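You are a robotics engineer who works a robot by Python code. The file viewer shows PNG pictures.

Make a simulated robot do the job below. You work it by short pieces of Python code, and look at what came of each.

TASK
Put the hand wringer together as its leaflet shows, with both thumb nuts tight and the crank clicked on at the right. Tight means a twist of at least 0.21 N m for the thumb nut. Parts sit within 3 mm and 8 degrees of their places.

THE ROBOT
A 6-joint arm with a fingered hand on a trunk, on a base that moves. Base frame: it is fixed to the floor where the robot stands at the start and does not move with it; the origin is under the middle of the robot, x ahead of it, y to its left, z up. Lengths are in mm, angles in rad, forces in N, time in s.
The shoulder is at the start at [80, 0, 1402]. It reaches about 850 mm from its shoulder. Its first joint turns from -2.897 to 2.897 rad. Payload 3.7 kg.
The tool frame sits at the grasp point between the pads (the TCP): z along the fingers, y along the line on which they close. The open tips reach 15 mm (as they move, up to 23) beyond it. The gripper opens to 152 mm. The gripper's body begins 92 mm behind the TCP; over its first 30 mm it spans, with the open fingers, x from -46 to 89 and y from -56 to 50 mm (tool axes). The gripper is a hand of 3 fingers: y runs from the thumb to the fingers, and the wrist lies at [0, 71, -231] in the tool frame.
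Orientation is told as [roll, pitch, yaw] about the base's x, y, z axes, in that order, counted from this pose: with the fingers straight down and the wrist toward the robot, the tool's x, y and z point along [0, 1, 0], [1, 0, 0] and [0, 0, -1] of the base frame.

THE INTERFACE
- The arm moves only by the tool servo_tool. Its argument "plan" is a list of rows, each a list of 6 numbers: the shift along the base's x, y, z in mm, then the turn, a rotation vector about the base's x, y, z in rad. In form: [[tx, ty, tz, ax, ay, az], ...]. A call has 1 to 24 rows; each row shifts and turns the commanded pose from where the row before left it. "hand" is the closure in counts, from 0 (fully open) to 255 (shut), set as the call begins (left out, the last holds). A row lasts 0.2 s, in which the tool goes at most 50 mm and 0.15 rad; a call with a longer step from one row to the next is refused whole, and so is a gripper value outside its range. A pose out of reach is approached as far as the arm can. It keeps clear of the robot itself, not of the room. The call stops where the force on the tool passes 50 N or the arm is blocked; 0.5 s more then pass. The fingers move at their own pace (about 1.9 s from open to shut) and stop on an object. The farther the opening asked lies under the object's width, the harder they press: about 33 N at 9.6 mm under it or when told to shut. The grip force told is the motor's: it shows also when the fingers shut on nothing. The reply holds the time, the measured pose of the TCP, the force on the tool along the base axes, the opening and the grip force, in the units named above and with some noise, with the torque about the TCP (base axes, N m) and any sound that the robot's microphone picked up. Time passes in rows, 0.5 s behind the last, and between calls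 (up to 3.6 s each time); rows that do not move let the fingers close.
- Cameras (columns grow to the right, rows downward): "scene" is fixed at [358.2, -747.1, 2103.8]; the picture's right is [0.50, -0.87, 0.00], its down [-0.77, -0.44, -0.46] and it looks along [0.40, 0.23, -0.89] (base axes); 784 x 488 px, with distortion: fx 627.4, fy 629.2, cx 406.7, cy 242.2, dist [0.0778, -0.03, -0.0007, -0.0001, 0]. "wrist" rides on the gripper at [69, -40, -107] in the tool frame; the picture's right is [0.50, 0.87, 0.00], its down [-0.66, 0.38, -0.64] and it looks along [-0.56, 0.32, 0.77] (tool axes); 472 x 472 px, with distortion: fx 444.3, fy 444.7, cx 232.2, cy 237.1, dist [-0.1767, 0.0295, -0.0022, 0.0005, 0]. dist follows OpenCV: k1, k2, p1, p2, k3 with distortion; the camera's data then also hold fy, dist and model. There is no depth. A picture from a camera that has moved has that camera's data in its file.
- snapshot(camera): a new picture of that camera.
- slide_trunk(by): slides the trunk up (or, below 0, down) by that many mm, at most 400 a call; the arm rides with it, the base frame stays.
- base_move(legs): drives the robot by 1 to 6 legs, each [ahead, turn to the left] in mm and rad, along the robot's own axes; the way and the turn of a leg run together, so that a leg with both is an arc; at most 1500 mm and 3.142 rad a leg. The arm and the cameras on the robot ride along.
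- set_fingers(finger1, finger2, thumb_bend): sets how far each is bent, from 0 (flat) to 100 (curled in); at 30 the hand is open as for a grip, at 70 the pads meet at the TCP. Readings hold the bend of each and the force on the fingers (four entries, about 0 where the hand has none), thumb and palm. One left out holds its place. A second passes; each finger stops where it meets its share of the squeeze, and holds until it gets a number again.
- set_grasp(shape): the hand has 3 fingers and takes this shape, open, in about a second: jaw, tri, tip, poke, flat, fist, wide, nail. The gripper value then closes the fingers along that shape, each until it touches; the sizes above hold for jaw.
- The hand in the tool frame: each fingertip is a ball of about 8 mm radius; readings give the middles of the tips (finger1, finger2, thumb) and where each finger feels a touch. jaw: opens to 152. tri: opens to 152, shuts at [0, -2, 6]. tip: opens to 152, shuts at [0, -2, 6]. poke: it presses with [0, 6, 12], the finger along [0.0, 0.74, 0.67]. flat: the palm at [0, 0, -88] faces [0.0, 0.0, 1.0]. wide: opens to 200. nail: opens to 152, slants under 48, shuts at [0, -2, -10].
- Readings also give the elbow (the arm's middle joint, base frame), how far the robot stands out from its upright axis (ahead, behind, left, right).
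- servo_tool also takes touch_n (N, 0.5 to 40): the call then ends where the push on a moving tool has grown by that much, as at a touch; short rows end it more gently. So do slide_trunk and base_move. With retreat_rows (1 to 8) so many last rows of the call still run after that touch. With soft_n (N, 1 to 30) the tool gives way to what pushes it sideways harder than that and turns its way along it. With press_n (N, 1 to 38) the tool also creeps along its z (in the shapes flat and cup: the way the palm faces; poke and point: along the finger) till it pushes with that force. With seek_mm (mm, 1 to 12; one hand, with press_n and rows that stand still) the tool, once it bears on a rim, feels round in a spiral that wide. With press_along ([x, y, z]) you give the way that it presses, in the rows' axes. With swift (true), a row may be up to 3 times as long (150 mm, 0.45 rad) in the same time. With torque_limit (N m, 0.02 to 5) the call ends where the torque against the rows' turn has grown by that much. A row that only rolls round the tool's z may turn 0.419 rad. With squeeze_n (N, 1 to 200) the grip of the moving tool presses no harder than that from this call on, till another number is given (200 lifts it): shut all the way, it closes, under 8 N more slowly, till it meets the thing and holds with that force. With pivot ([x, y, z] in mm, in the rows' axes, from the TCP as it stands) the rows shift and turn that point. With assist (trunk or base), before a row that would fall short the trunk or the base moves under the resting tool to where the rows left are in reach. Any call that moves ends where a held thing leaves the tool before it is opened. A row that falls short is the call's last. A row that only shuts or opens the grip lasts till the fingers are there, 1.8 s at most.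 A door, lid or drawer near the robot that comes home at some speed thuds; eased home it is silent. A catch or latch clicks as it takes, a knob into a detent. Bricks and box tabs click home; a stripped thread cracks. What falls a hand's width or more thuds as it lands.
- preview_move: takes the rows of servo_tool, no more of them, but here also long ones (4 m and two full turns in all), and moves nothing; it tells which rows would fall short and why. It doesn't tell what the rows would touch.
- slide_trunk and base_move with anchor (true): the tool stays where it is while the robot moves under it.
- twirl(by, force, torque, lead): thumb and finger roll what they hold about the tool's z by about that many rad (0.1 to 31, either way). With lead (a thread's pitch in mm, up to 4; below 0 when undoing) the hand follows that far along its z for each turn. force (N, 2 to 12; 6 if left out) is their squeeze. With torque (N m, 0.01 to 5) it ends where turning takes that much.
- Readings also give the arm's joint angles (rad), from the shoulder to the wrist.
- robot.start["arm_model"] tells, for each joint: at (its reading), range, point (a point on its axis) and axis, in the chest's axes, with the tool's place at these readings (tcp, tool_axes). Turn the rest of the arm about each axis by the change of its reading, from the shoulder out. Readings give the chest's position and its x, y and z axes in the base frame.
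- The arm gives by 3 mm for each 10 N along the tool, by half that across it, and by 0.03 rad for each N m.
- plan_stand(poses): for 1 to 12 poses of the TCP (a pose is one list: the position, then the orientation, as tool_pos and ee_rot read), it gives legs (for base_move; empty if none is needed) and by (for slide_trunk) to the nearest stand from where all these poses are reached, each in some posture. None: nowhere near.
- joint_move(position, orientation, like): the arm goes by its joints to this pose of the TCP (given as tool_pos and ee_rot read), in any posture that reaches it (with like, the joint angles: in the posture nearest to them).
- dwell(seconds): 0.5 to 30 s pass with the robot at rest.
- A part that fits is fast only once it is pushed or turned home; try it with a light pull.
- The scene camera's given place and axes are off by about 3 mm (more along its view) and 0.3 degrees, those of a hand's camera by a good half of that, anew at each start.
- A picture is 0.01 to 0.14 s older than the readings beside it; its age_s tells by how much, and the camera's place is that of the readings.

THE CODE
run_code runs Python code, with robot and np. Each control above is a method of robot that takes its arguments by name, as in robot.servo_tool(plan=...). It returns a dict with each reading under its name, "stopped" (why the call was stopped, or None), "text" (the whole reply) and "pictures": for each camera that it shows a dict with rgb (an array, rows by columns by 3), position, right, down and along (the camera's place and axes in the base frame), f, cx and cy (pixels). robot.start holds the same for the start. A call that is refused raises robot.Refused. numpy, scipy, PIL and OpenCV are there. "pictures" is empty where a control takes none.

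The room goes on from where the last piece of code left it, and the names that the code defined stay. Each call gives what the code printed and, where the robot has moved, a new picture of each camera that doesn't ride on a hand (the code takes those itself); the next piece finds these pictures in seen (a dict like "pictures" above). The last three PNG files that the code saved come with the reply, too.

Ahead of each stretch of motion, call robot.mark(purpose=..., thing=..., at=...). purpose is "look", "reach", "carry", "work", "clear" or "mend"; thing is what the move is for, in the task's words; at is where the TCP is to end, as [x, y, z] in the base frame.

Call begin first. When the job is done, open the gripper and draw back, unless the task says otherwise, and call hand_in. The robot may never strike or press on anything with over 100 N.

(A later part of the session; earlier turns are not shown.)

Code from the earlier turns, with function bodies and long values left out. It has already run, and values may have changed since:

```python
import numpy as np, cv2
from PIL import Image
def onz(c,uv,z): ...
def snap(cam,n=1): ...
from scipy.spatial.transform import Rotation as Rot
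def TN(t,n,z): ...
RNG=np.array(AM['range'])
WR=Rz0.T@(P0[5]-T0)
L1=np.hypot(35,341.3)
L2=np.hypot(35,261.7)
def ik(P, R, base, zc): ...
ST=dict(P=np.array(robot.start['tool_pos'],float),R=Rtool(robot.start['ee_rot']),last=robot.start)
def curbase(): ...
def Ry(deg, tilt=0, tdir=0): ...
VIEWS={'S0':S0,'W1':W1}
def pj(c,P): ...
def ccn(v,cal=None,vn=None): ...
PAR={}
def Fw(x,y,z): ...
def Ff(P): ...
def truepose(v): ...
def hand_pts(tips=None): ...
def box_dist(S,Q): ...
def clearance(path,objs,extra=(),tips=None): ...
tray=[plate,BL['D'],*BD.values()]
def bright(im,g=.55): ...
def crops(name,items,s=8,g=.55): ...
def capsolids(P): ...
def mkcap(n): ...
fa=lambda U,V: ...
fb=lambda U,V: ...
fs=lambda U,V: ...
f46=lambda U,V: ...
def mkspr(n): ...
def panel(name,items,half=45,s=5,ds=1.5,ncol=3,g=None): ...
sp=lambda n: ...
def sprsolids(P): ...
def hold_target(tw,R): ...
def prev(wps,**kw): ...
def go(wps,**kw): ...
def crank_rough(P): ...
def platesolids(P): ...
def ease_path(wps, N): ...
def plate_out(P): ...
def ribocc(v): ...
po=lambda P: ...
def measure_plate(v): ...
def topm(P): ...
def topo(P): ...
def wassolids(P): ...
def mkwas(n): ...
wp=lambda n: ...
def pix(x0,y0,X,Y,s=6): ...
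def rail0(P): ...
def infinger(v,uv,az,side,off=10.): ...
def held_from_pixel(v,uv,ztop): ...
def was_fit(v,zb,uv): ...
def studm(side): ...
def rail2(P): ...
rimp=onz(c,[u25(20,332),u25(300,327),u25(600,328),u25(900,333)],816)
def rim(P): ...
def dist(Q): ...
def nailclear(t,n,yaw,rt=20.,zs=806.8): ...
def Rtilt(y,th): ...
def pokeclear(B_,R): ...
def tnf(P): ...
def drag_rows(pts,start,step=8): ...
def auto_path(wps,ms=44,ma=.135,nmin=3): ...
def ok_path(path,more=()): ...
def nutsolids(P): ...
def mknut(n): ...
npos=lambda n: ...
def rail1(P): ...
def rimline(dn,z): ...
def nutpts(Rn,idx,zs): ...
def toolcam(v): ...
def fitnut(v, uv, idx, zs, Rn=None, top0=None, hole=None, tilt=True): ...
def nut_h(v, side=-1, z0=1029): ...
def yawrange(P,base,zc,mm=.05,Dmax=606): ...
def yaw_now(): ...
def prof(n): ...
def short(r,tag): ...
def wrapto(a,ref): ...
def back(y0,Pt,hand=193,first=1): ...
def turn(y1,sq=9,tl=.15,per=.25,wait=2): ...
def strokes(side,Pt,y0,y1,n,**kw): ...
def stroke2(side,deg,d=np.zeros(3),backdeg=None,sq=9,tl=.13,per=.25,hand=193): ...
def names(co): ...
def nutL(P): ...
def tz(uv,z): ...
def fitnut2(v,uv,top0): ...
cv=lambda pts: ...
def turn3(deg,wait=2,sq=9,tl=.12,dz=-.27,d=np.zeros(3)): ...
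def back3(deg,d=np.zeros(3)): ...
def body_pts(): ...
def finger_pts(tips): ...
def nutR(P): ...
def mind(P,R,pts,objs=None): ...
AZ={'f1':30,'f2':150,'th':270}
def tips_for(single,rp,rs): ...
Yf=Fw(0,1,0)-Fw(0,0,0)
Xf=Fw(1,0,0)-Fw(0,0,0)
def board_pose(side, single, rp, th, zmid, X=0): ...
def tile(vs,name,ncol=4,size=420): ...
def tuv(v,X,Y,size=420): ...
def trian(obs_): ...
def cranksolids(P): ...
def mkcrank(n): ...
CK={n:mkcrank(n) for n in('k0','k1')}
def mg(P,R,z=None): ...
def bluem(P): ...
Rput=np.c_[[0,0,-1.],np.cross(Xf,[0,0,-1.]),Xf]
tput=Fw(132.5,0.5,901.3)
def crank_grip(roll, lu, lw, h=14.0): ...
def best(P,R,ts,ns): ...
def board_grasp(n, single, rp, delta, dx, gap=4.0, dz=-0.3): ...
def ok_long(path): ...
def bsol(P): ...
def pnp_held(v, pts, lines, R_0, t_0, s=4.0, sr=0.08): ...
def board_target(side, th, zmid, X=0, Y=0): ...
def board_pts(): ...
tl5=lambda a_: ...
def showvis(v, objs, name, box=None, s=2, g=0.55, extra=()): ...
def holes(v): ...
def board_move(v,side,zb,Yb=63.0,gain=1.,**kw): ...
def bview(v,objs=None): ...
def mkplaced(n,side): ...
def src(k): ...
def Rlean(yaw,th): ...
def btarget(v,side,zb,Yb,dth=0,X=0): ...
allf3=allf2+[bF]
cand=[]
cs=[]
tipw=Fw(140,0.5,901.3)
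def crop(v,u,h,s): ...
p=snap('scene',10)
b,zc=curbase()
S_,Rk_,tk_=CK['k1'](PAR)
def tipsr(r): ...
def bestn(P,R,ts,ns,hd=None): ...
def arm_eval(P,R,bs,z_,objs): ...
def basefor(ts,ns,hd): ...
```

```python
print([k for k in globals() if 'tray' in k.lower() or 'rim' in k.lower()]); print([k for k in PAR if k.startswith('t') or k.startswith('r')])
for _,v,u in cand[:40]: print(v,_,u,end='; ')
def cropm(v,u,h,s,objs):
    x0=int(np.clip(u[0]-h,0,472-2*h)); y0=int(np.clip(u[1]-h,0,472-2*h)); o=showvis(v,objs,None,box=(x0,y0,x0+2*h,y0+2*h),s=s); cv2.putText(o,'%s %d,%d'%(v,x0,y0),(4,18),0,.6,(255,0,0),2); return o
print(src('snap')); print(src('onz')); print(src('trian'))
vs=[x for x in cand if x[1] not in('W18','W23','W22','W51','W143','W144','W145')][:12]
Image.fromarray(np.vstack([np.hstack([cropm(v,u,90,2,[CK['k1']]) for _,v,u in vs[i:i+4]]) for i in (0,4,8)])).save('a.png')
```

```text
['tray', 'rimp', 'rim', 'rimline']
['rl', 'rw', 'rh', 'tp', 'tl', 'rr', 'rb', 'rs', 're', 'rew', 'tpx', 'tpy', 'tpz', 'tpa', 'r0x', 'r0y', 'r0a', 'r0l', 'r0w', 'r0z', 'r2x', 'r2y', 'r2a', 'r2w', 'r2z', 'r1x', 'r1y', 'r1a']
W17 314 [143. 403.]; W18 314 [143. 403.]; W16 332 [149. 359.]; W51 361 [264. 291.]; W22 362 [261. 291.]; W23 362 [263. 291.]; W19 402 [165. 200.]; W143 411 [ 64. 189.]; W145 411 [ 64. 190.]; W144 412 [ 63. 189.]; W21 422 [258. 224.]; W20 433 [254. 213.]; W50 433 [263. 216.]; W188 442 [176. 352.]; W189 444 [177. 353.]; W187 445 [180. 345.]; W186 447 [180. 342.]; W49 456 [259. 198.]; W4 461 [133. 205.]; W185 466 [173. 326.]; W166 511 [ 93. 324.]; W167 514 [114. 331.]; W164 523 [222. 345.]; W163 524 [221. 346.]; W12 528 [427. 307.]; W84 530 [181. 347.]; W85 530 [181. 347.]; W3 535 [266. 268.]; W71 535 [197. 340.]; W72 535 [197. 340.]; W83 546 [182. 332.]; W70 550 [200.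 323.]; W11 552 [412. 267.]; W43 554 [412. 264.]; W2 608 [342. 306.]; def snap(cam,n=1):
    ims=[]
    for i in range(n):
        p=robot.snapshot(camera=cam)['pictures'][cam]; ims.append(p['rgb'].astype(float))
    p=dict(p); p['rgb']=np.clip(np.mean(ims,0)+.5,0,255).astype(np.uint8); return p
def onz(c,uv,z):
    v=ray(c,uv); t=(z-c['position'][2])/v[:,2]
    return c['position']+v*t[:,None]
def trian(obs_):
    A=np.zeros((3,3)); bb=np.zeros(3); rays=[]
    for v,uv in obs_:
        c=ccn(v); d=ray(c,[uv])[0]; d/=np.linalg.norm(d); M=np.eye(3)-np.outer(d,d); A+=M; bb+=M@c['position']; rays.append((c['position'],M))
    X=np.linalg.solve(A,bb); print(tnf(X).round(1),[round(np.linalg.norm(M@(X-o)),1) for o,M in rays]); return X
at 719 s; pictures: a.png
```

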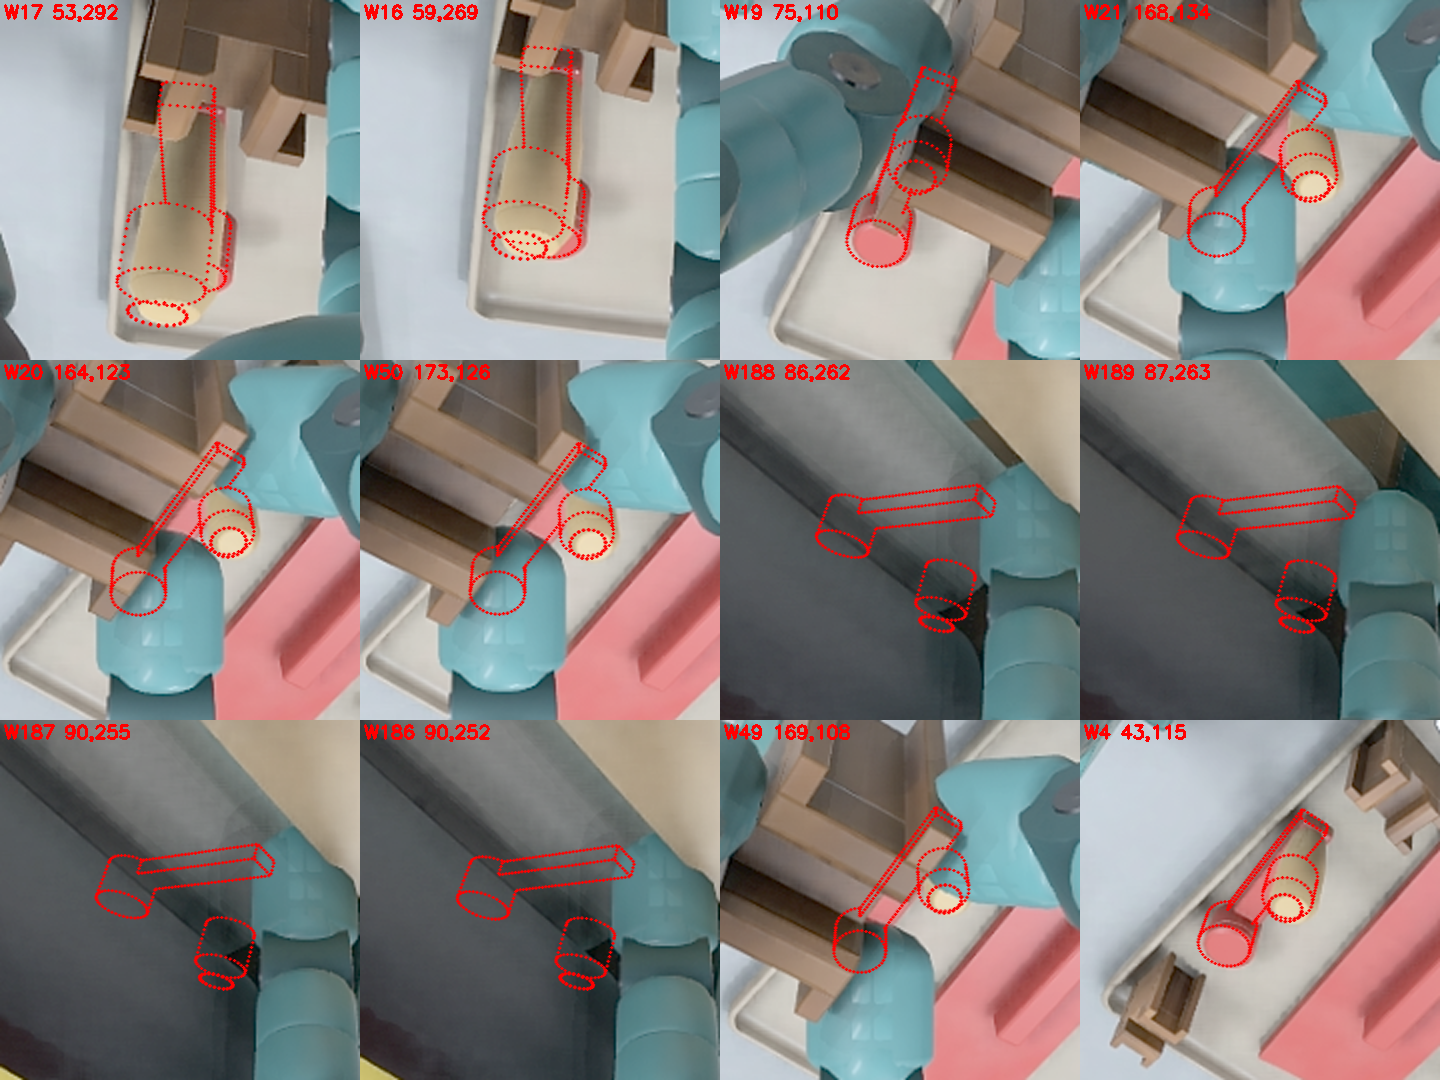

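```python
print(type(tray),type(rim),type(rimp)); 
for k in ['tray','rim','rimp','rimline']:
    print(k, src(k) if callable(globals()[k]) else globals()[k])
p=snap('scene',8); VIEWS['S11']=p
im=bright(p['rgb']); c=ccn('S11'); s=2
im2=cv2.resize(im,None,fx=s,fy=s,interpolation=cv2.INTER_CUBIC)
Bc=np.array([b[0],b[1],0.])
for (rr_,zz_,col) in ((268,300,(255,0,0)),(304,0,(0,255,0))):
    a=np.radians(np.arange(0,360,3)); Q=Bc+np.c_[rr_*np.cos(a),rr_*np.sin(a),np.full(len(a),zz_)]
    for u in pj(c,Q): cv2.circle(im2,(int(u[0]*s),int(u[1]*s)),2,col,-1)
Image.fromarray(im2).save('a.png')
print(robot.start['text'][:1500])
```

```text
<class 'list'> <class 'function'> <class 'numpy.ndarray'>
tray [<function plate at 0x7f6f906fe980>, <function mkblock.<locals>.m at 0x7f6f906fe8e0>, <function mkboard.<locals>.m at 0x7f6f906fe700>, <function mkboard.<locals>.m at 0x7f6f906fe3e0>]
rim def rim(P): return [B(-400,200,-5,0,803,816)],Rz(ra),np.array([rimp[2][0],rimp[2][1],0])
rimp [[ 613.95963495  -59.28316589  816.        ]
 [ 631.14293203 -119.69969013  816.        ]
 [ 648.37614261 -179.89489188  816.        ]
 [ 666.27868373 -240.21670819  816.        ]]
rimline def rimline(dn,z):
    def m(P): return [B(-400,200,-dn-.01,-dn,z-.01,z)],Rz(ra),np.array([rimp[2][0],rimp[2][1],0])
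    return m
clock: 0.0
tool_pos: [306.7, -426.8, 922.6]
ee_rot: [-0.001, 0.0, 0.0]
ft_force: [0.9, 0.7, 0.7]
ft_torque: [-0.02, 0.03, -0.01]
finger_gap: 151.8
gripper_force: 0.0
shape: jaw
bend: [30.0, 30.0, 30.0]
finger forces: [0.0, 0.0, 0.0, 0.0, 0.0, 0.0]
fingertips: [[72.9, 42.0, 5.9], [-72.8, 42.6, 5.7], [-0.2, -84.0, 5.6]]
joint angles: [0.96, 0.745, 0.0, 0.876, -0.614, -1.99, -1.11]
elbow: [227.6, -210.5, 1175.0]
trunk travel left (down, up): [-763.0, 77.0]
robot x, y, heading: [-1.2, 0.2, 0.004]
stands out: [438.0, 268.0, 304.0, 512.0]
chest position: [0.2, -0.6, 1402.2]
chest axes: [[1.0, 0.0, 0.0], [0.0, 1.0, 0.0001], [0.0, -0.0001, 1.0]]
at 719 s; pictures: a.png
```

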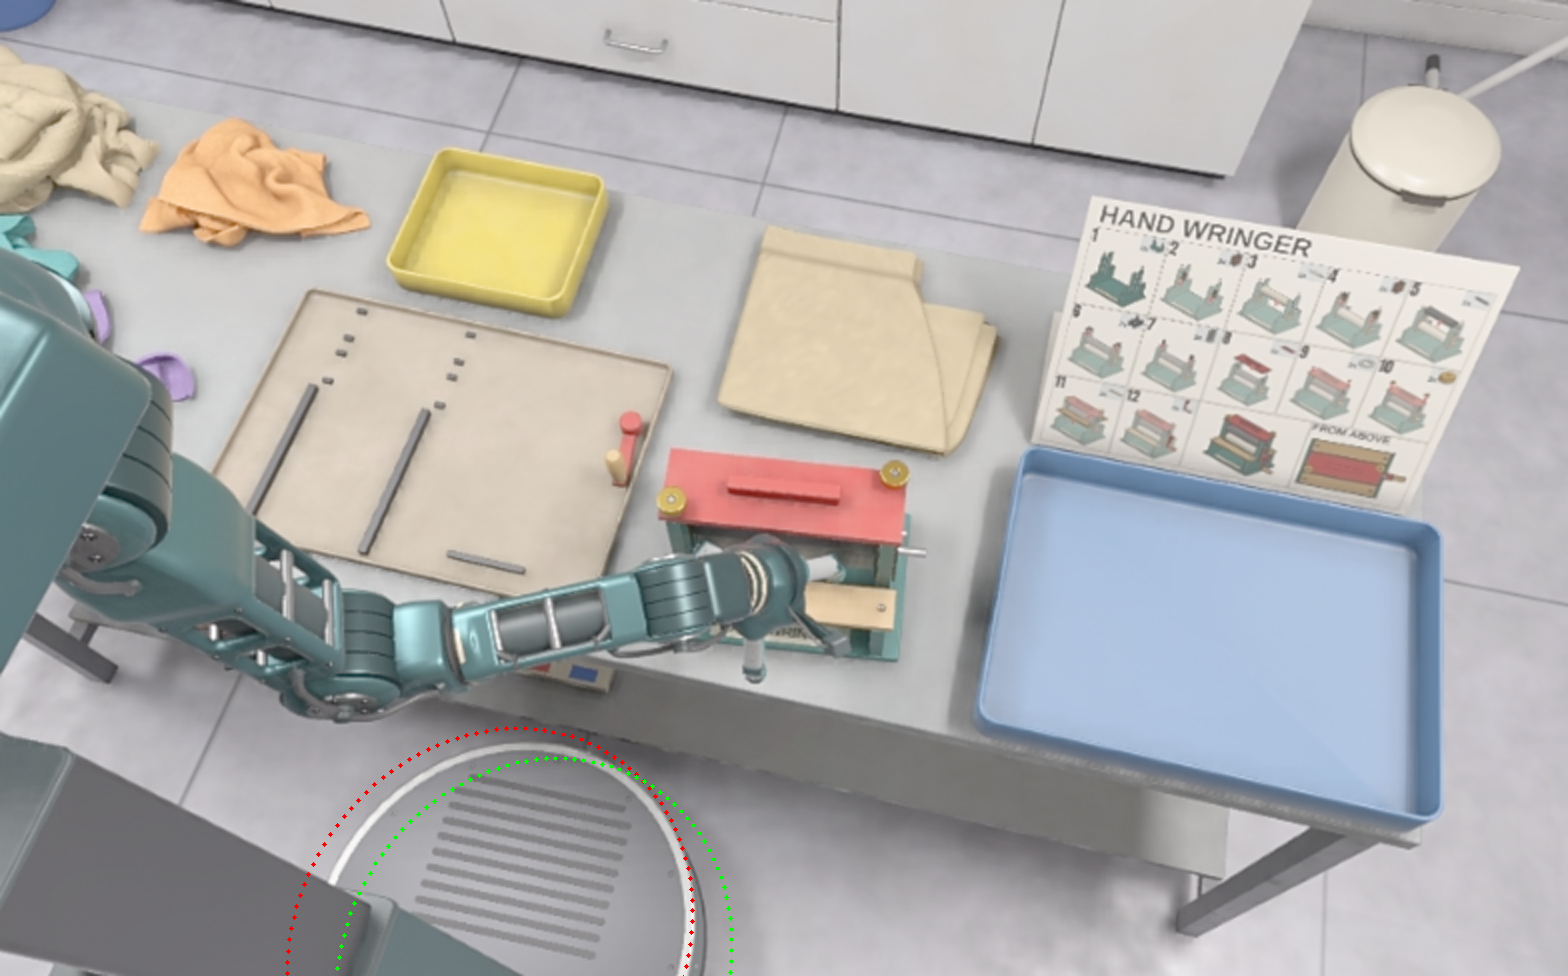

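```python
c=ccn('S11'); print('base tn',tnf(Bc))
for q in [(343+304,280,0),(343+304,280,150),(343+268,280,250),(343-304,280,100)]: print(q,pj(c,TN(*q)[None]).round())
print('leg foot',tnf(onz(c,[(595,467)],0)[0]).round(),'shelf leg foot',tnf(onz(c,[(596,452)],0)[0]).round())
for z_ in (150,200,250,300,350): print(z_,'shelf edge',[tnf(q).round() for q in onz(c,[(611,437),(305,361),(85,314)],z_)])
o=[]
for v in VIEWS:
    if 'Rt' not in VIEWS[v]: continue
    cv=ccn(v)
    for sgn in (1,-1):
        u=pj(cv,TN(343+sgn*270,280,150)[None])[0]
        if (u>20).all() and (u<450).all(): o.append((v,sgn,u.round()))
print(o)
print([k for k in robot.start.keys()])
```

```text
([1315.,  565.,  250.]), array([408., 590., 250.]), array([-292.,  595.,  250.])]
300 shelf edge [array([1302.,  553.,  300.]), array([419., 578., 300.]), array([-262.,  582.,  300.])]
350 shelf edge [array([1289.,  541.,  350.]), array([430., 565., 350.]), array([-232.,  570.,  350.])]
[('W29', -1, array([450., 141.])), ('W33', -1, array([447., 147.])), ('W34', 1, array([347.,  63.])), ('W34', -1, array([213., 210.])), ('W35', 1, array([366.,  65.])), ('W35', -1, array([217., 219.])), ('W36', 1, array([369.,  67.])), ('W36', -1, array([218., 223.])), ('W37', 1, array([368.,  69.])), ('W37', -1, array([217., 224.])), ('W38', 1, array([348.,  98.])), ('W38', -1, array([203., 257.])), ('W39', 1, array([349.,  99.])), ('W39', -1, array([203., 258.])), ('W40', -1, array([326., 187.])), ('W41', -1, array([328., 196.])), ('W42', -1, array([331., 196.])), ('W57', 1, array([343.,  65.])), ('W57', -1, array([212., 215.])), ('W58', 1, array([349.,  74.])), ('W58', -1, array([212., 229.])), ('W59', 1, array([353.,  79.])), ('W59', -1, array([212., 237.])), ('W60', 1, array([337., 212.])), ('W60', -1, array([132.,  85.])),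 ('W61', 1, array([337., 221.])), ('W61', -1, array([126.,  92.])), ('W62', 1, array([337., 221.])), ('W62', -1, array([126.,  92.])), ('W63', 1, array([383.,  37.])), ('W63', -1, array([245., 203.])), ('W64', 1, array([384.,  42.])), ('W64', -1, array([244., 210.])), ('W65', 1, array([385.,  42.])), ('W65', -1, array([244., 210.])), ('W66', 1, array([120., 242.])), ('W66', -1, array([34., 22.])), ('W67', 1, array([118., 249.])), ('W67', -1, array([28., 25.])), ('W68', 1, array([118., 248.])), ('W68', -1, array([28., 24.])), ('W69', 1, array([119., 240.])), ('W70', -1, array([409., 196.])), ('W71', -1, array([411., 201.])), ('W72', -1, array([410., 200.])), ('W73', 1, array([420.,  47.])), ('W73', -1, array([211., 202.])), ('W74', 1, array([425.,  49.])), ('W74', -1, array([210., 207.])), ('W75', 1, array([425.,  50.])), ('W75', -1, array([210., 208.])), ('W76', 1, array([369.,  45.])), ('W76', -1, array([216., 196.])), ('W77', 1, array([371.,  47.])), ('W77', -1, array([215., 200.])), ('W78', 1, array([371.,  47.])), ('W78', -1, array([215., 200.])), ('W79', -1, array([248., 167.])), ('W80', 1, array([416.,  38.])), ('W80', -1, array([177., 169.])), ('W81', 1, array([420.,  40.])), ('W81', -1, array([176., 173.])), ('W82', 1, array([420.,  40.])), ('W82', -1, array([177., 173.])), ('W83', -1, array([393., 211.])), ('W84', -1, array([396., 216.])), ('W85', -1, array([396., 216.])), ('W86', 1, array([202., 200.])), ('W87', 1, array([201., 207.])), ('W88', 1, array([202., 207.])), ('W89', 1, array([202., 195.])), ('W90', 1, array([297., 165.])), ('W90', -1, array([ 72., 138.])), ('W91', 1, array([279., 196.])), ('W91', -1, array([ 37., 141.])), ('W92', 1, array([278., 204.])), ('W92', -1, array([ 31., 149.])), ('W93', 1, array([278., 203.])), ('W93', -1, array([ 30., 148.])),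 ('W94', 1, array([278., 204.])), ('W94', -1, array([ 31., 148.])), ('W95', 1, array([278., 202.])), ('W95', -1, array([ 33., 146.])), ('W96', 1, array([275., 184.])), ('W96', -1, array([ 44., 130.])), ('W97', 1, array([335.,  74.])), ('W97', -1, array([204., 222.])), ('W98', 1, array([336.,  75.])), ('W98', -1, array([204., 225.])), ('W99', 1, array([337.,  78.])), ('W99', -1, array([203., 229.])), ('W100', 1, array([337.,  77.])), ('W100', -1, array([204., 229.])), ('W101', 1, array([353., 109.])), ('W101', -1, array([100., 112.])), ('W102', 1, array([358., 127.])), ('W102', -1, array([ 89., 132.])), ('W103', 1, array([358., 127.])), ('W103', -1, array([ 89., 132.])), ('W104', 1, array([360., 130.])), ('W104', -1, array([ 85., 136.])), ('W105', 1, array([360., 132.])), ('W105', -1, array([ 83., 138.])), ('W106', 1, array([361., 132.])), ('W106', -1, array([ 83., 138.])), ('W107', 1, array([354., 123.])), ('W107', -1, array([ 87., 128.])), ('W108', 1, array([326.,  67.])), ('W108', -1, array([140., 174.])), ('W109', 1, array([325.,  68.])), ('W109', -1, array([138., 176.])), ('W110', 1, array([326.,  68.])), ('W110', -1, array([139., 176.])), ('W111', 1, array([325.,  69.])), ('W111', -1, array([138., 177.])), ('W112', 1, array([325.,  69.])), ('W112', -1, array([137., 176.])), ('W113', 1, array([447., 231.])), ('W113', -1, array([204., 142.])), ('W114', -1, array([200., 149.])), ('W115', 1, array([449., 244.])), ('W115', -1, array([195., 150.])), ('W116', 1, array([428., 236.])), ('W116', -1, array([173., 143.])), ('W117', 1, array([393., 247.])), ('W117', -1, array([145., 156.])), ('W118', 1, array([390., 234.])), ('W118', -1, array([153., 148.])), ('W119', 1, array([444., 178.])), ('W119', -1, array([195.,  65.])), ('W120', -1, array([231., 172.])), ('W121', -1, array([250.,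 185.])), ('W122', -1, array([252., 189.])), ('W123', -1, array([252., 190.])), ('W124', -1, array([251., 181.])), ('W125', 1, array([303., 124.])), ('W125', -1, array([161., 242.])), ('W126', 1, array([302., 125.])), ('W126', -1, array([160., 244.])), ('W127', 1, array([302., 126.])), ('W127', -1, array([161., 245.])), ('W128', 1, array([303., 126.])), ('W128', -1, array([161., 245.])), ('W129', 1, array([303., 126.])), ('W129', -1, array([161., 246.])), ('W130', 1, array([303., 127.])), ('W130', -1, array([161., 247.])), ('W131', -1, array([198., 122.])), ('W132', -1, array([194., 134.])), ('W133', -1, array([192., 134.])), ('W134', -1, array([192., 128.])), ('W135', -1, array([192., 128.])), ('W136', 1, array([360.,  30.])), ('W136', -1, array([215., 187.])), ('W137', 1, array([342.,  54.])), ('W137', -1, array([171., 183.])), ('W138', 1, array([342.,  55.])), ('W138', -1, array([171., 184.])), ('W139', 1, array([342.,  56.])), ('W139', -1, array([170., 185.])), ('W140', 1, array([341.,  57.])), ('W140', -1, array([168., 187.])), ('W141', 1, array([344.,  57.])), ('W141', -1, array([169., 188.])), ('W142', -1, array([293., 188.])), ('W143', -1, array([371., 159.])), ('W144', -1, array([371., 159.])), ('W145', -1, array([371., 158.])), ('W146', 1, array([336.,  65.])), ('W146', -1, array([155., 186.])), ('W147', -1, array([271., 194.])), ('W148', -1, array([297., 187.])), ('W149', -1, array([243., 125.])), ('W150', -1, array([244., 129.])), ('W151', -1, array([251., 133.])), ('W152', -1, array([252., 135.])), ('W153', -1, array([251., 135.])), ('W154', -1, array([250., 128.])), ('W155', -1, array([219., 151.])), ('W156', -1, array([219., 152.])), ('W157', -1, array([219., 154.])), ('W158', -1, array([218., 154.])), ('W159', -1, array([215., 145.])), ('W160', 1, array([245.,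 133.])), ('W160', -1, array([ 75., 207.])), ('W161', 1, array([231., 140.])), ('W161', -1, array([ 55., 208.])), ('W162', 1, array([232., 142.])), ('W162', -1, array([ 54., 210.])), ('W163', -1, array([422., 207.])), ('W164', -1, array([423., 204.])), ('W165', 1, array([323., 123.])), ('W165', -1, array([193., 255.])), ('W166', 1, array([390.,  78.])), ('W166', -1, array([306., 250.])), ('W167', 1, array([400.,  68.])), ('W167', -1, array([326., 246.])), ('W172', 1, array([320.,  53.])), ('W172', -1, array([185., 218.])), ('W173', 1, array([318.,  56.])), ('W173', -1, array([183., 220.])), ('W174', 1, array([319.,  54.])), ('W174', -1, array([183., 220.])), ('W175', 1, array([320.,  56.])), ('W175', -1, array([184., 223.])), ('W176', 1, array([319.,  56.])), ('W176', -1, array([183., 222.])), ('W177', 1, array([321.,  56.])), ('W177', -1, array([185., 222.])), ('W178', 1, array([320.,  57.])), ('W178', -1, array([183., 222.])), ('W179', 1, array([185., 235.])), ('W180', 1, array([179., 242.])), ('W181', 1, array([177., 242.])), ('W182', 1, array([177., 242.])), ('W183', 1, array([177., 241.])), ('W184', 1, array([177., 237.]))]
['stopped', 'text', 'clock', 'tool_pos', 'ee_rot', 'ft_force', 'ft_torque', 'finger_gap', 'gripper_force', 'shape', 'bend', 'finger forces', 'fingertips', 'joint angles', 'elbow', 'trunk travel left (down, up)', 'robot x, y, heading', 'stands out', 'chest position', 'chest axes', 'pictures', 'arm_model']
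at 719 s; pictures: none, as the robot has not moved
```

```python
for roll,lu,lw in ((120,12,0),(120,10,8),(120,11,12),(130,11,8),(110,11,8)):
    pl,Rl=crank_grip(roll,lu,lw); Pp,Rp=tput+Rput@pl,Rput@Rl; Pk,Rk=tk_+Rk_@pl,Rk_@Rl
    balls=[(pl+Rl@tp).round(1).tolist() for tp in tipsr(19.5)]
    print('==',roll,lu,lw,'body clr %.0f'%mind(Pp,Rp,body_pts(),[bluem])[0],'balls',balls,'pick',best(Pk,Rk,343,360),'pick clr',round(mind(Pk,Rk,body_pts(),allf3+[CK['k1']])[0]))
    print('   pick by z',[(z_,mg(Pk,Rk,z_)) for z_ in (1280,1310,1340)])
    for ns,hd in ((242,b[2]-np.pi/2),(360,b[2])):
        s_=''
        for ts in (800,900,1000):
            bs=basefor(ts,ns,hd); o=[]
            for z_ in range(1200,1480,20):
                e=arm_eval(Pp,Rp,bs,z_,[bluem])
                if e and e[4]>12: o.append((e[0],z_,e[4],e[1][6],e[1][5],e[3],e[1][1]))
            s_+=' | %d '%ts+(('m%.2f z%d clr%.0f q7 %.2f q6 %.2f D%d q2 %.2f'%max(o)) if o else 'None')
        print('  ',ns,s_)
```

```text
== 120 12 0 body clr 16 balls [[9.5, -16.9, 16.0], [-19.1, 0.0, 9.9], [9.5, 16.9, 16.0]] pick m0.16 z1340 D593 q7 -1.3 q6 -1.84 pick clr 58
   pick by z [(1280, 'm-0.04 D567 q2 0.72 q6 -2.04 q7 -1.53'), (1310, 'm0.05 D580 q2 0.73 q6 -1.95 q7 -1.44'), (1340, 'm0.17 D594 q2 0.77 q6 -1.84 q7 -1.33')]
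   242  | 800 m0.33 z1240 clr67 q7 -2.66 q6 -1.68 D526 q2 0.51 | 900 m0.46 z1260 clr65 q7 -2.54 q6 -1.52 D497 q2 0.36 | 1000 m0.62 z1260 clr61 q7 -2.38 q6 -1.34 D476 q2 0.28
   360  | 800 m0.20 z1300 clr72 q7 -2.79 q6 -1.81 D484 q2 0.21 | 900 m0.37 z1300 clr67 q7 -2.63 q6 -1.62 D440 q2 0.03 | 1000 m0.60 z1280 clr58 q7 -2.40 q6 -1.40 D401 q2 -0.07
== 120 10 8 body clr 12 balls [[9.8, -16.8, 13.3], [-19.2, 0.2, 10.6], [9.4, 16.6, 18.0]] pick m0.22 z1360 D596 q7 -1.2 q6 -1.79 pick clr 55
   pick by z [(1280, 'm-0.03 D558 q2 0.67 q6 -2.04 q7 -1.48'), (1310, 'm0.04 D572 q2 0.67 q6 -1.96 q7 -1.38'), (1340, 'm0.14 D587 q2 0.70 q6 -1.87 q7 -1.27')]
   242  | 800 m0.41 z1240 clr57 q7 -2.57 q6 -1.60 D505 q2 0.42 | 900 m0.55 z1240 clr50 q7 -2.40 q6 -1.46 D464 q2 0.27 | 1000 m0.73 z1240 clr49 q7 -2.23 q6 -1.27 D443 q2 0.19
   360  | 800 m0.27 z1300 clr67 q7 -2.74 q6 -1.73 D470 q2 0.13 | 900 m0.44 z1280 clr56 q7 -2.53 q6 -1.56 D411 q2 -0.05 | 1000 m0.58 z1300 clr66 q7 -2.42 q6 -1.22 D402 q2 -0.17
== 120 11 12 body clr 14 balls [[9.9, -16.7, 12.4], [-19.1, 0.4, 10.3], [9.2, 16.3, 19.3]] pick m0.18 z1350 D597 q7 -1.2 q6 -1.83 pick clr 57
   pick by z [(1280, 'm-0.03 D563 q2 0.68 q6 -2.04 q7 -1.45'), (1310, 'm0.04 D577 q2 0.69 q6 -1.96 q7 -1.34'), (1340, 'm0.14 D593 q2 0.73 q6 -1.87 q7 -1.21')]
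   242  | 800 m0.45 z1240 clr59 q7 -2.52 q6 -1.56 D489 q2 0.36 | 900 m0.59 z1260 clr61 q7 -2.41 q6 -1.38 D460 q2 0.21 | 1000 m0.78 z1260 clr60 q7 -2.22 q6 -1.18 D440 q2 0.14
   360  | 800 m0.29 z1300 clr68 q7 -2.71 q6 -1.70 D457 q2 0.08 | 900 m0.49 z1280 clr60 q7 -2.51 q6 -1.52 D397 q2 -0.10 | 1000 m0.56 z1300 clr69 q7 -2.37 q6 -1.15 D390 q2 -0.22
== 130 11 8 body clr 16 balls [[12.5, -15.0, 14.3], [-18.8, -3.1, 9.9], [6.3, 18.1, 17.8]] pick m0.31 z1370 D595 q7 -1.3 q6 -1.69 pick clr 57
   pick by z [(1280, 'm0.04 D551 q2 0.64 q6 -1.96 q7 -1.65'), (1310, 'm0.12 D565 q2 0.64 q6 -1.89 q7 -1.55'), (1340, 'm0.20 D580 q2 0.66 q6 -1.81 q7 -1.45')]
   242  | 800 m0.40 z1200 clr37 q7 -2.60 q6 -1.60 D485 q2 0.42 | 900 m0.56 z1200 clr31 q7 -2.45 q6 -1.45 D443 q2 0.28 | 1000 m0.70 z1200 clr30 q7 -2.29 q6 -1.27 D420 q2 0.21
   360  | 800 m0.33 z1460 clr75 q7 2.67 q6 -1.43 D596 q2 0.34 | 900 m0.44 z1240 clr35 q7 -2.57 q6 -1.56 D385 q2 -0.05 | 1000 m0.49 z1260 clr47 q7 -2.48 q6 -1.23 D373 q2 -0.17
== 110 11 8 body clr 15 balls [[6.8, -18.2, 12.7], [-18.9, 3.6, 10.8], [12.1, 14.6, 18.5]] pick m0.06 z1330 D594 q7 -1.1 q6 -1.95 pick clr 58
   pick by z [(1280, 'm-0.10 D572 q2 0.73 q6 -2.11 q7 -1.30'), (1310, 'm-0.02 D586 q2 0.75 q6 -2.02 q7 -1.19'), (1340, 'm0.11 D600 q2 0.81 q6 -1.89 q7 -1.05')]
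   242  | 800 m0.41 z1280 clr82 q7 -2.53 q6 -1.59 D523 q2 0.42 | 900 m0.58 z1300 clr82 q7 -2.40 q6 -1.42 D496 q2 0.27 | 1000 m0.76 z1300 clr79 q7 -2.21 q6 -1.24 D476 q2 0.19
   360  | 800 m0.29 z1340 clr92 q7 -2.71 q6 -1.71 D490 q2 0.14 | 900 m0.46 z1340 clr88 q7 -2.54 q6 -1.52 D449 q2 -0.05 | 1000 m0.67 z1340 clr87 q7 -2.33 q6 -1.23 D427 q2 -0.15
at 719 s; pictures: none, as the robot has not moved
```

```python
GR=(124,11,2); pl,Rl=crank_grip(*GR); Pk,Rk=tk_+Rk_@pl,Rk_@Rl
Pt,Rt=truepose('W189'); print('vis',Ff(Pt).round(1),'ST',Ff(ST['P']).round(1))
P0=ST['P'].copy(); Rs0=ST['R'].copy(); tips=np.array(ST['last']['fingertips'])
def rl(dth,R): return Rot.from_rotvec(np.radians(dth)*Xf).as_matrix()@R
w1=[(P0-2*Yf+1*Xf+[0,0,7],Rs0),(P0-16*Yf+1*Xf+[0,0,24],rl(1,Rs0)),(P0-38*Yf-4*Xf+[0,0,58],rl(1,Rs0))]
Phov=Pk+[0,0,135]
w2=[(TN(610,515,1000),Rlean(-212,12)),(TN(505,540,1015),Rlean(-150,4)),(TN(430,620,1005),Ry(-85)),(TN(425,720,985),Ry(-15)),(Phov,Rk)]
path=auto_path(w1+w2,ms=40,ma=.14); print(len(path))
ob=allf3+[CK['k1']]
for i,(P,R) in enumerate(path):
    print(i,tnf(P).round(0),mg(P,R),'| body %.0f fing %.1f closed %.0f'%(mind(P,R,body_pts(),ob)[0],mind(P,R,finger_pts(tips),ob)[0],mind(P,R,finger_pts(tipsr(26)),ob)[0]))
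print('start',mind(P0,Rs0,finger_pts(tips),ob))
print(ok_long(path))
```

```text
vis [-11.3 -73.  902.4] ST [-12.1 -72.3 901.6]
48
0 [674. 576. 908.] m0.09 D462 q2 0.01 q6 -0.92 q7 2.91 | body 15 fing -3.5 closed -2
1 [676. 566. 920.] m0.12 D452 q2 0.00 q6 -0.97 q7 2.89 | body 30 fing -1.9 closed 10
2 [675. 550. 943.] m0.13 D432 q2 -0.01 q6 -1.07 q7 2.87 | body 56 fing 10.1 closed 32
3 [671. 535. 965.] m0.14 D410 q2 -0.03 q6 -1.17 q7 2.86 | body 82 fing 25.1 closed 50
4 [657. 524. 979.] m0.22 D390 q2 -0.06 q6 -1.25 q7 2.79 | body 98 fing 31.0 closed 57
5 [637. 517. 990.] m0.33 D371 q2 -0.10 q6 -1.33 q7 2.67 | body 102 fing 27.9 closed 58
6 [618. 514. 998.] m0.42 D356 q2 -0.13 q6 -1.41 q7 2.55 | body 101 fing 22.8 closed 55
7 [ 604.  516. 1002.] m0.39 D348 q2 -0.15 q6 -1.47 q7 2.47 | body 99 fing 16.0 closed 50
8 [ 591.  518. 1004.] m0.36 D343 q2 -0.15 q6 -1.53 q7 2.39 | body 97 fing 9.2 closed 44
9 [ 578.  521. 1007.] m0.35 D338 q2 -0.16 q6 -1.59 q7 2.32 | body 95 fing 3.3 closed 33
10 [ 566.  524. 1009.] m0.33 D334 q2 -0.16 q6 -1.66 q7 2.25 | body 94 fing -9.8 closed 28
11 [ 554.  526. 1011.] m0.28 D331 q2 -0.16 q6 -1.72 q7 2.19 | body 94 fing -1.6 closed 29
12 [ 542.  529. 1013.] m0.22 D328 q2 -0.16 q6 -1.79 q7 2.12 | body 87 fing 19.2 closed 36
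13 [ 531.  532. 1014.] m0.16 D325 q2 -0.16 q6 -1.85 q7 2.06 | body 82 fing 40.2 closed 46
14 [ 519.  536. 1015.] m0.11 D323 q2 -0.16 q6 -1.90 q7 2.01 | body 80 fing 60.2 closed 58
15 [ 508.  539. 1015.] m0.05 D322 q2 -0.15 q6 -1.95 q7 1.96 | body 81 fing 54.0 closed 58
16 [ 498.  543. 1015.] m0.00 D322 q2 -0.15 q6 -2.01 q7 1.91 | body 84 fing 40.8 closed 53
17 [ 487.  549. 1014.] m-0.05 D325 q2 -0.13 q6 -2.05 q7 1.86 | body 90 fing 24.9 closed 49
18 [ 477.  556. 1014.] m-0.09 D329 q2 -0.12 q6 -2.09 q7 1.82 | body 100 fing 12.8 closed 47
19 [ 467.  565. 1013.] m-0.12 D335 q2 -0.10 q6 -2.13 q7 1.78 | body 102 fing 12.1 closed 49
20 [ 458.  575. 1012.] m-0.16 D342 q2 -0.07 q6 -2.17 q7 1.74 | body 103 fing 24.8 closed 55
21 [ 449.  586. 1010.] m-0.20 D351 q2 -0.04 q6 -2.20 q7 1.70 | body 105 fing 39.4 closed 65
22 [ 442.  596. 1009.] m-0.23 D361 q2 -0.00 q6 -2.24 q7 1.65 | body 107 fing 51.1 closed 78
23 [ 436.  606. 1007.] m-0.27 D372 q2 0.03 q6 -2.28 q7 1.59 | body 109 fing 63.1 closed 89
24 [ 432.  616. 1006.] m-0.32 D384 q2 0.07 q6 -2.33 q7 1.52 | body 112 fing 77.1 closed 96
25 [ 428.  625. 1004.] m-0.36 D396 q2 0.11 q6 -2.37 q7 1.43 | body 114 fing 80.2 closed 95
26 [ 426.  635. 1002.] m-0.41 D408 q2 0.14 q6 -2.41 q7 1.34 | body 116 fing 66.7 closed 89
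27 [ 424.  645. 1001.] m-0.44 D421 q2 0.18 q6 -2.45 q7 1.23 | body 118 fing 56.0 closed 85
28 [422. 656. 998.] m-0.48 D435 q2 0.22 q6 -2.49 q7 1.10 | body 121 fing 48.3 closed 84
29 [421. 668. 996.] m-0.51 D449 q2 0.26 q6 -2.52 q7 0.96 | body 121 fing 42.9 closed 82
30 [421. 679. 994.] m-0.53 D463 q2 0.30 q6 -2.54 q7 0.81 | body 121 fing 37.6 closed 78
31 [421. 690. 992.] m-0.55 D476 q2 0.34 q6 -2.55 q7 0.64 | body 120 fing 33.7 closed 75
32 [421. 701. 990.] m-0.55 D488 q2 0.38 q6 -2.56 q7 0.46 | body 120 fing 38.9 closed 76
33 [423. 710. 987.] m-0.55 D499 q2 0.41 q6 -2.55 q7 0.27 | body 120 fing 52.1 closed 81
34 [425. 719. 985.] m-0.53 D509 q2 0.44 q6 -2.54 q7 0.09 | body 119 fing 68.5 closed 87
35 [427. 727. 983.] m-0.51 D521 q2 0.48 q6 -2.51 q7 -0.10 | body 117 fing 85.6 closed 96
36 [430. 735. 981.] m-0.47 D532 q2 0.52 q6 -2.48 q7 -0.27 | body 117 fing 96.7 closed 97
37 [432. 742. 979.] m-0.43 D543 q2 0.55 q6 -2.44 q7 -0.43 | body 117 fing 104.4 closed 97
38 [435. 750. 977.] m-0.37 D552 q2 0.59 q6 -2.38 q7 -0.58 | body 118 fing 90.9 closed 95
39 [437. 757. 975.] m-0.31 D560 q2 0.62 q6 -2.32 q7 -0.71 | body 119 fing 77.5 closed 93
40 [440. 764. 973.] m-0.24 D567 q2 0.64 q6 -2.25 q7 -0.83 | body 121 fing 65.7 closed 90
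41 [443. 770. 971.] m-0.17 D573 q2 0.67 q6 -2.18 q7 -0.94 | body 123 fing 57.1 closed 88
42 [446. 776. 969.] m-0.10 D578 q2 0.69 q6 -2.11 q7 -1.05 | body 126 fing 53.7 closed 89
43 [449. 782. 967.] m-0.02 D581 q2 0.70 q6 -2.03 q7 -1.15 | body 130 fing 56.5 closed 91
44 [452. 788. 965.] m0.05 D583 q2 0.71 q6 -1.95 q7 -1.26 | body 122 fing 64.8 closed 93
45 [454. 792. 963.] m0.11 D584 q2 0.71 q6 -1.90 q7 -1.33 | body 117 fing 73.9 closed 95
46 [456. 795. 962.] m0.15 D584 q2 0.71 q6 -1.86 q7 -1.38 | body 114 fing 75.9 closed 94
47 [457. 796. 962.] m0.16 D584 q2 0.71 q6 -1.84 q7 -1.41 | body 112 fing 76.6 closed 94
start (np.float64(-4.456342334483054), array([-79.72991443,  47.46108643, -13.        ]))
would fall short: row 6, 7, 8, 9, 10, 11, 12, 13, 14, 15, 16, 17 (row 6: joint 5 at its end (1 is at the shoulder); short by 8.0 mm and 0.087 rad; another posture of the arm reaches the last pose; with assist the robot looks for a place from which the rows are in reach)
fingertips at the last pose, as now bent (base frame): [[837.0, -157.0, 961.0], [964.0, -162.0, 941.0], [891.0, -270.0, 965.0]]
False
at 719 s; pictures: scene
```

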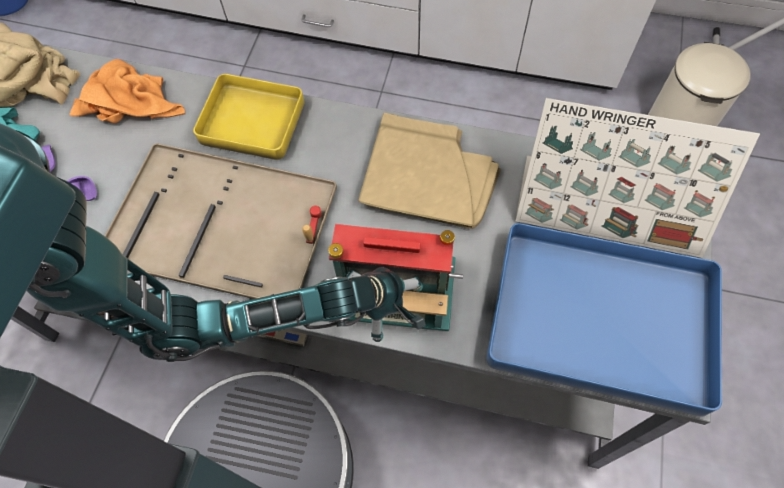

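```python
for tp in tips: print(Ff(P0+Rs0@tp).round(1))
w1=[(P0-2*Yf+2.5*Xf+[0,0,6],Rs0),(P0-16*Yf+4*Xf+[0,0,22],rl(1,Rs0)),(P0-34*Yf+2*Xf+[0,0,48],rl(1,Rs0))]
w2=[(TN(610,520,975),Ry(-207,14,-25)),(TN(505,590,985),Ry(-148,18,-35)),(TN(455,700,995),Ry(-85,30,-20)),(TN(450,790,990),Ry(-15,30,-12)),(TN(455,805,975),Ry(35,12,-12)),(Phov,Rk)]
path=auto_path(w1+w2,ms=40,ma=.14); print(len(path))
for i,(P,R) in enumerate(path):
    print(i,tnf(P).round(0),mg(P,R),'| body %.0f fing %.1f closed %.0f'%(mind(P,R,body_pts(),ob)[0],mind(P,R,finger_pts(tips),ob)[0],mind(P,R,finger_pts(tipsr(26)),ob)[0]))
print(ok_long(path))
```

```text
[ -13.1 -137.7  876.6]
[-80.3 -32.7 906.1]
[ 52.8 -35.6 904.1]
53
0 [676. 576. 907.] m0.09 D464 q2 0.02 q6 -0.91 q7 2.91 | body 15 fing -2.2 closed -3
1 [678. 567. 918.] m0.12 D456 q2 0.01 q6 -0.96 q7 2.88 | body 28 fing 0.3 closed 8
2 [679. 552. 938.] m0.14 D438 q2 0.00 q6 -1.05 q7 2.87 | body 52 fing 10.8 closed 28
3 [676. 538. 954.] m0.16 D421 q2 -0.02 q6 -1.12 q7 2.84 | body 72 fing 22.5 closed 45
4 [665. 529. 962.] m0.24 D406 q2 -0.05 q6 -1.16 q7 2.76 | body 82 fing 29.3 closed 52
5 [649. 522. 967.] m0.38 D391 q2 -0.11 q6 -1.19 q7 2.63 | body 88 fing 24.9 closed 52
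6 [632. 519. 971.] m0.51 D377 q2 -0.16 q6 -1.22 q7 2.48 | body 83 fing 18.3 closed 50
7 [616. 519. 974.] m0.46 D366 q2 -0.21 q6 -1.25 q7 2.34 | body 79 fing 9.8 closed 45
8 [604. 522. 976.] m0.43 D359 q2 -0.24 q6 -1.28 q7 2.23 | body 75 fing 0.4 closed 38
9 [592. 527. 978.] m0.41 D355 q2 -0.26 q6 -1.32 q7 2.15 | body 71 fing -7.0 closed 28
10 [580. 533. 979.] m0.40 D350 q2 -0.27 q6 -1.35 q7 2.07 | body 69 fing -10.1 closed 15
11 [568. 540. 980.] m0.38 D347 q2 -0.29 q6 -1.38 q7 2.00 | body 67 fing -11.0 closed 9
12 [556. 548. 981.] m0.37 D344 q2 -0.30 q6 -1.41 q7 1.94 | body 67 fing -0.8 closed 9
13 [544. 556. 982.] m0.36 D341 q2 -0.31 q6 -1.44 q7 1.88 | body 63 fing 18.6 closed 19
14 [533. 565. 982.] m0.35 D340 q2 -0.31 q6 -1.47 q7 1.83 | body 61 fing 36.6 closed 31
15 [522. 574. 983.] m0.35 D338 q2 -0.31 q6 -1.49 q7 1.78 | body 63 fing 31.6 closed 27
16 [513. 582. 984.] m0.35 D338 q2 -0.30 q6 -1.53 q7 1.73 | body 68 fing 14.8 closed 19
17 [504. 591. 985.] m0.35 D338 q2 -0.29 q6 -1.56 q7 1.68 | body 75 fing -1.7 closed 16
18 [497. 600. 986.] m0.35 D338 q2 -0.28 q6 -1.59 q7 1.62 | body 78 fing -10.5 closed 17
19 [490. 610. 988.] m0.35 D340 q2 -0.27 q6 -1.61 q7 1.56 | body 80 fing -9.5 closed 22
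20 [483. 621. 989.] m0.36 D342 q2 -0.25 q6 -1.64 q7 1.50 | body 83 fing 0.7 closed 33
21 [477. 633. 990.] m0.34 D345 q2 -0.22 q6 -1.66 q7 1.45 | body 85 fing 9.4 closed 42
22 [472. 645. 992.] m0.31 D349 q2 -0.20 q6 -1.70 q7 1.39 | body 87 fing 19.4 closed 48
23 [467. 658. 993.] m0.28 D354 q2 -0.17 q6 -1.73 q7 1.32 | body 89 fing 36.0 closed 55
24 [463. 670. 994.] m0.24 D360 q2 -0.13 q6 -1.77 q7 1.26 | body 92 fing 54.5 closed 64
25 [459. 682. 994.] m0.20 D367 q2 -0.10 q6 -1.81 q7 1.18 | body 94 fing 54.9 closed 74
26 [456. 692. 995.] m0.16 D374 q2 -0.06 q6 -1.85 q7 1.10 | body 96 fing 47.8 closed 72
27 [455. 702. 995.] m0.12 D381 q2 -0.03 q6 -1.89 q7 1.02 | body 98 fing 42.8 closed 67
28 [453. 712. 995.] m0.07 D389 q2 0.01 q6 -1.94 q7 0.95 | body 101 fing 34.3 closed 63
29 [452. 723. 995.] m0.03 D397 q2 0.05 q6 -1.98 q7 0.87 | body 102 fing 26.0 closed 59
30 [450. 734. 994.] m-0.01 D406 q2 0.09 q6 -2.02 q7 0.78 | body 102 fing 19.4 closed 58
31 [450. 744. 994.] m-0.04 D416 q2 0.13 q6 -2.05 q7 0.69 | body 102 fing 23.1 closed 59
32 [449. 754. 994.] m-0.07 D425 q2 0.17 q6 -2.08 q7 0.59 | body 103 fing 34.1 closed 65
33 [449. 764. 993.] m-0.10 D434 q2 0.21 q6 -2.10 q7 0.48 | body 104 fing 49.0 closed 73
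34 [448. 773. 992.] m-0.11 D443 q2 0.24 q6 -2.12 q7 0.37 | body 105 fing 64.6 closed 83
35 [449. 780. 992.] m-0.12 D451 q2 0.26 q6 -2.13 q7 0.26 | body 106 fing 80.3 closed 93
36 [449. 786. 991.] m-0.13 D457 q2 0.29 q6 -2.14 q7 0.14 | body 106 fing 77.0 closed 102
37 [450. 790. 990.] m-0.13 D462 q2 0.30 q6 -2.14 q7 0.02 | body 105 fing 73.1 closed 102
38 [451. 793. 989.] m-0.15 D471 q2 0.34 q6 -2.16 q7 -0.10 | body 105 fing 72.3 closed 102
39 [452. 796. 987.] m-0.16 D481 q2 0.37 q6 -2.17 q7 -0.23 | body 106 fing 72.4 closed 102
40 [453. 798. 986.] m-0.16 D491 q2 0.40 q6 -2.17 q7 -0.35 | body 107 fing 73.4 closed 101
41 [454. 801. 983.] m-0.15 D501 q2 0.43 q6 -2.15 q7 -0.47 | body 108 fing 74.8 closed 99
42 [454. 803. 981.] m-0.13 D510 q2 0.46 q6 -2.14 q7 -0.59 | body 110 fing 73.9 closed 96
43 [455. 804. 979.] m-0.10 D518 q2 0.48 q6 -2.11 q7 -0.70 | body 112 fing 68.3 closed 94
44 [455. 805. 976.] m-0.07 D526 q2 0.50 q6 -2.08 q7 -0.81 | body 115 fing 64.9 closed 93
45 [455. 805. 974.] m-0.04 D534 q2 0.52 q6 -2.05 q7 -0.91 | body 118 fing 63.8 closed 93
46 [455. 804. 972.] m-0.02 D544 q2 0.56 q6 -2.02 q7 -1.02 | body 121 fing 64.6 closed 95
47 [456. 803. 970.] m0.02 D555 q2 0.59 q6 -1.99 q7 -1.12 | body 120 fing 67.1 closed 96
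48 [456. 802. 968.] m0.05 D564 q2 0.63 q6 -1.95 q7 -1.21 | body 116 fing 70.8 closed 99
49 [457. 800. 965.] m0.10 D573 q2 0.66 q6 -1.91 q7 -1.29 | body 114 fing 75.2 closed 99
50 [457. 798. 964.] m0.13 D579 q2 0.69 q6 -1.88 q7 -1.35 | body 113 fing 75.9 closed 97
51 [457. 796. 962.] m0.15 D583 q2 0.70 q6 -1.85 q7 -1.39 | body 113 fing 76.4 closed 95
52 [457. 796. 962.] m0.16 D584 q2 0.71 q6 -1.84 q7 -1.41 | body 112 fing 76.6 closed 94
would fall short: row 11, 12, 13, 14, 15, 16, 17, 18 (row 11: joint 5 at its end (1 is at the shoulder); short by 20.0 mm and 0.244 rad; another posture of the arm reaches the last pose; with assist the robot looks for a place from which the rows are in reach)
fingertips at the last pose, as now bent (base frame): [[837.0, -158.0, 961.0], [964.0, -163.0, 942.0], [891.0, -270.0, 965.0]]
False
at 719 s; pictures: scene
```

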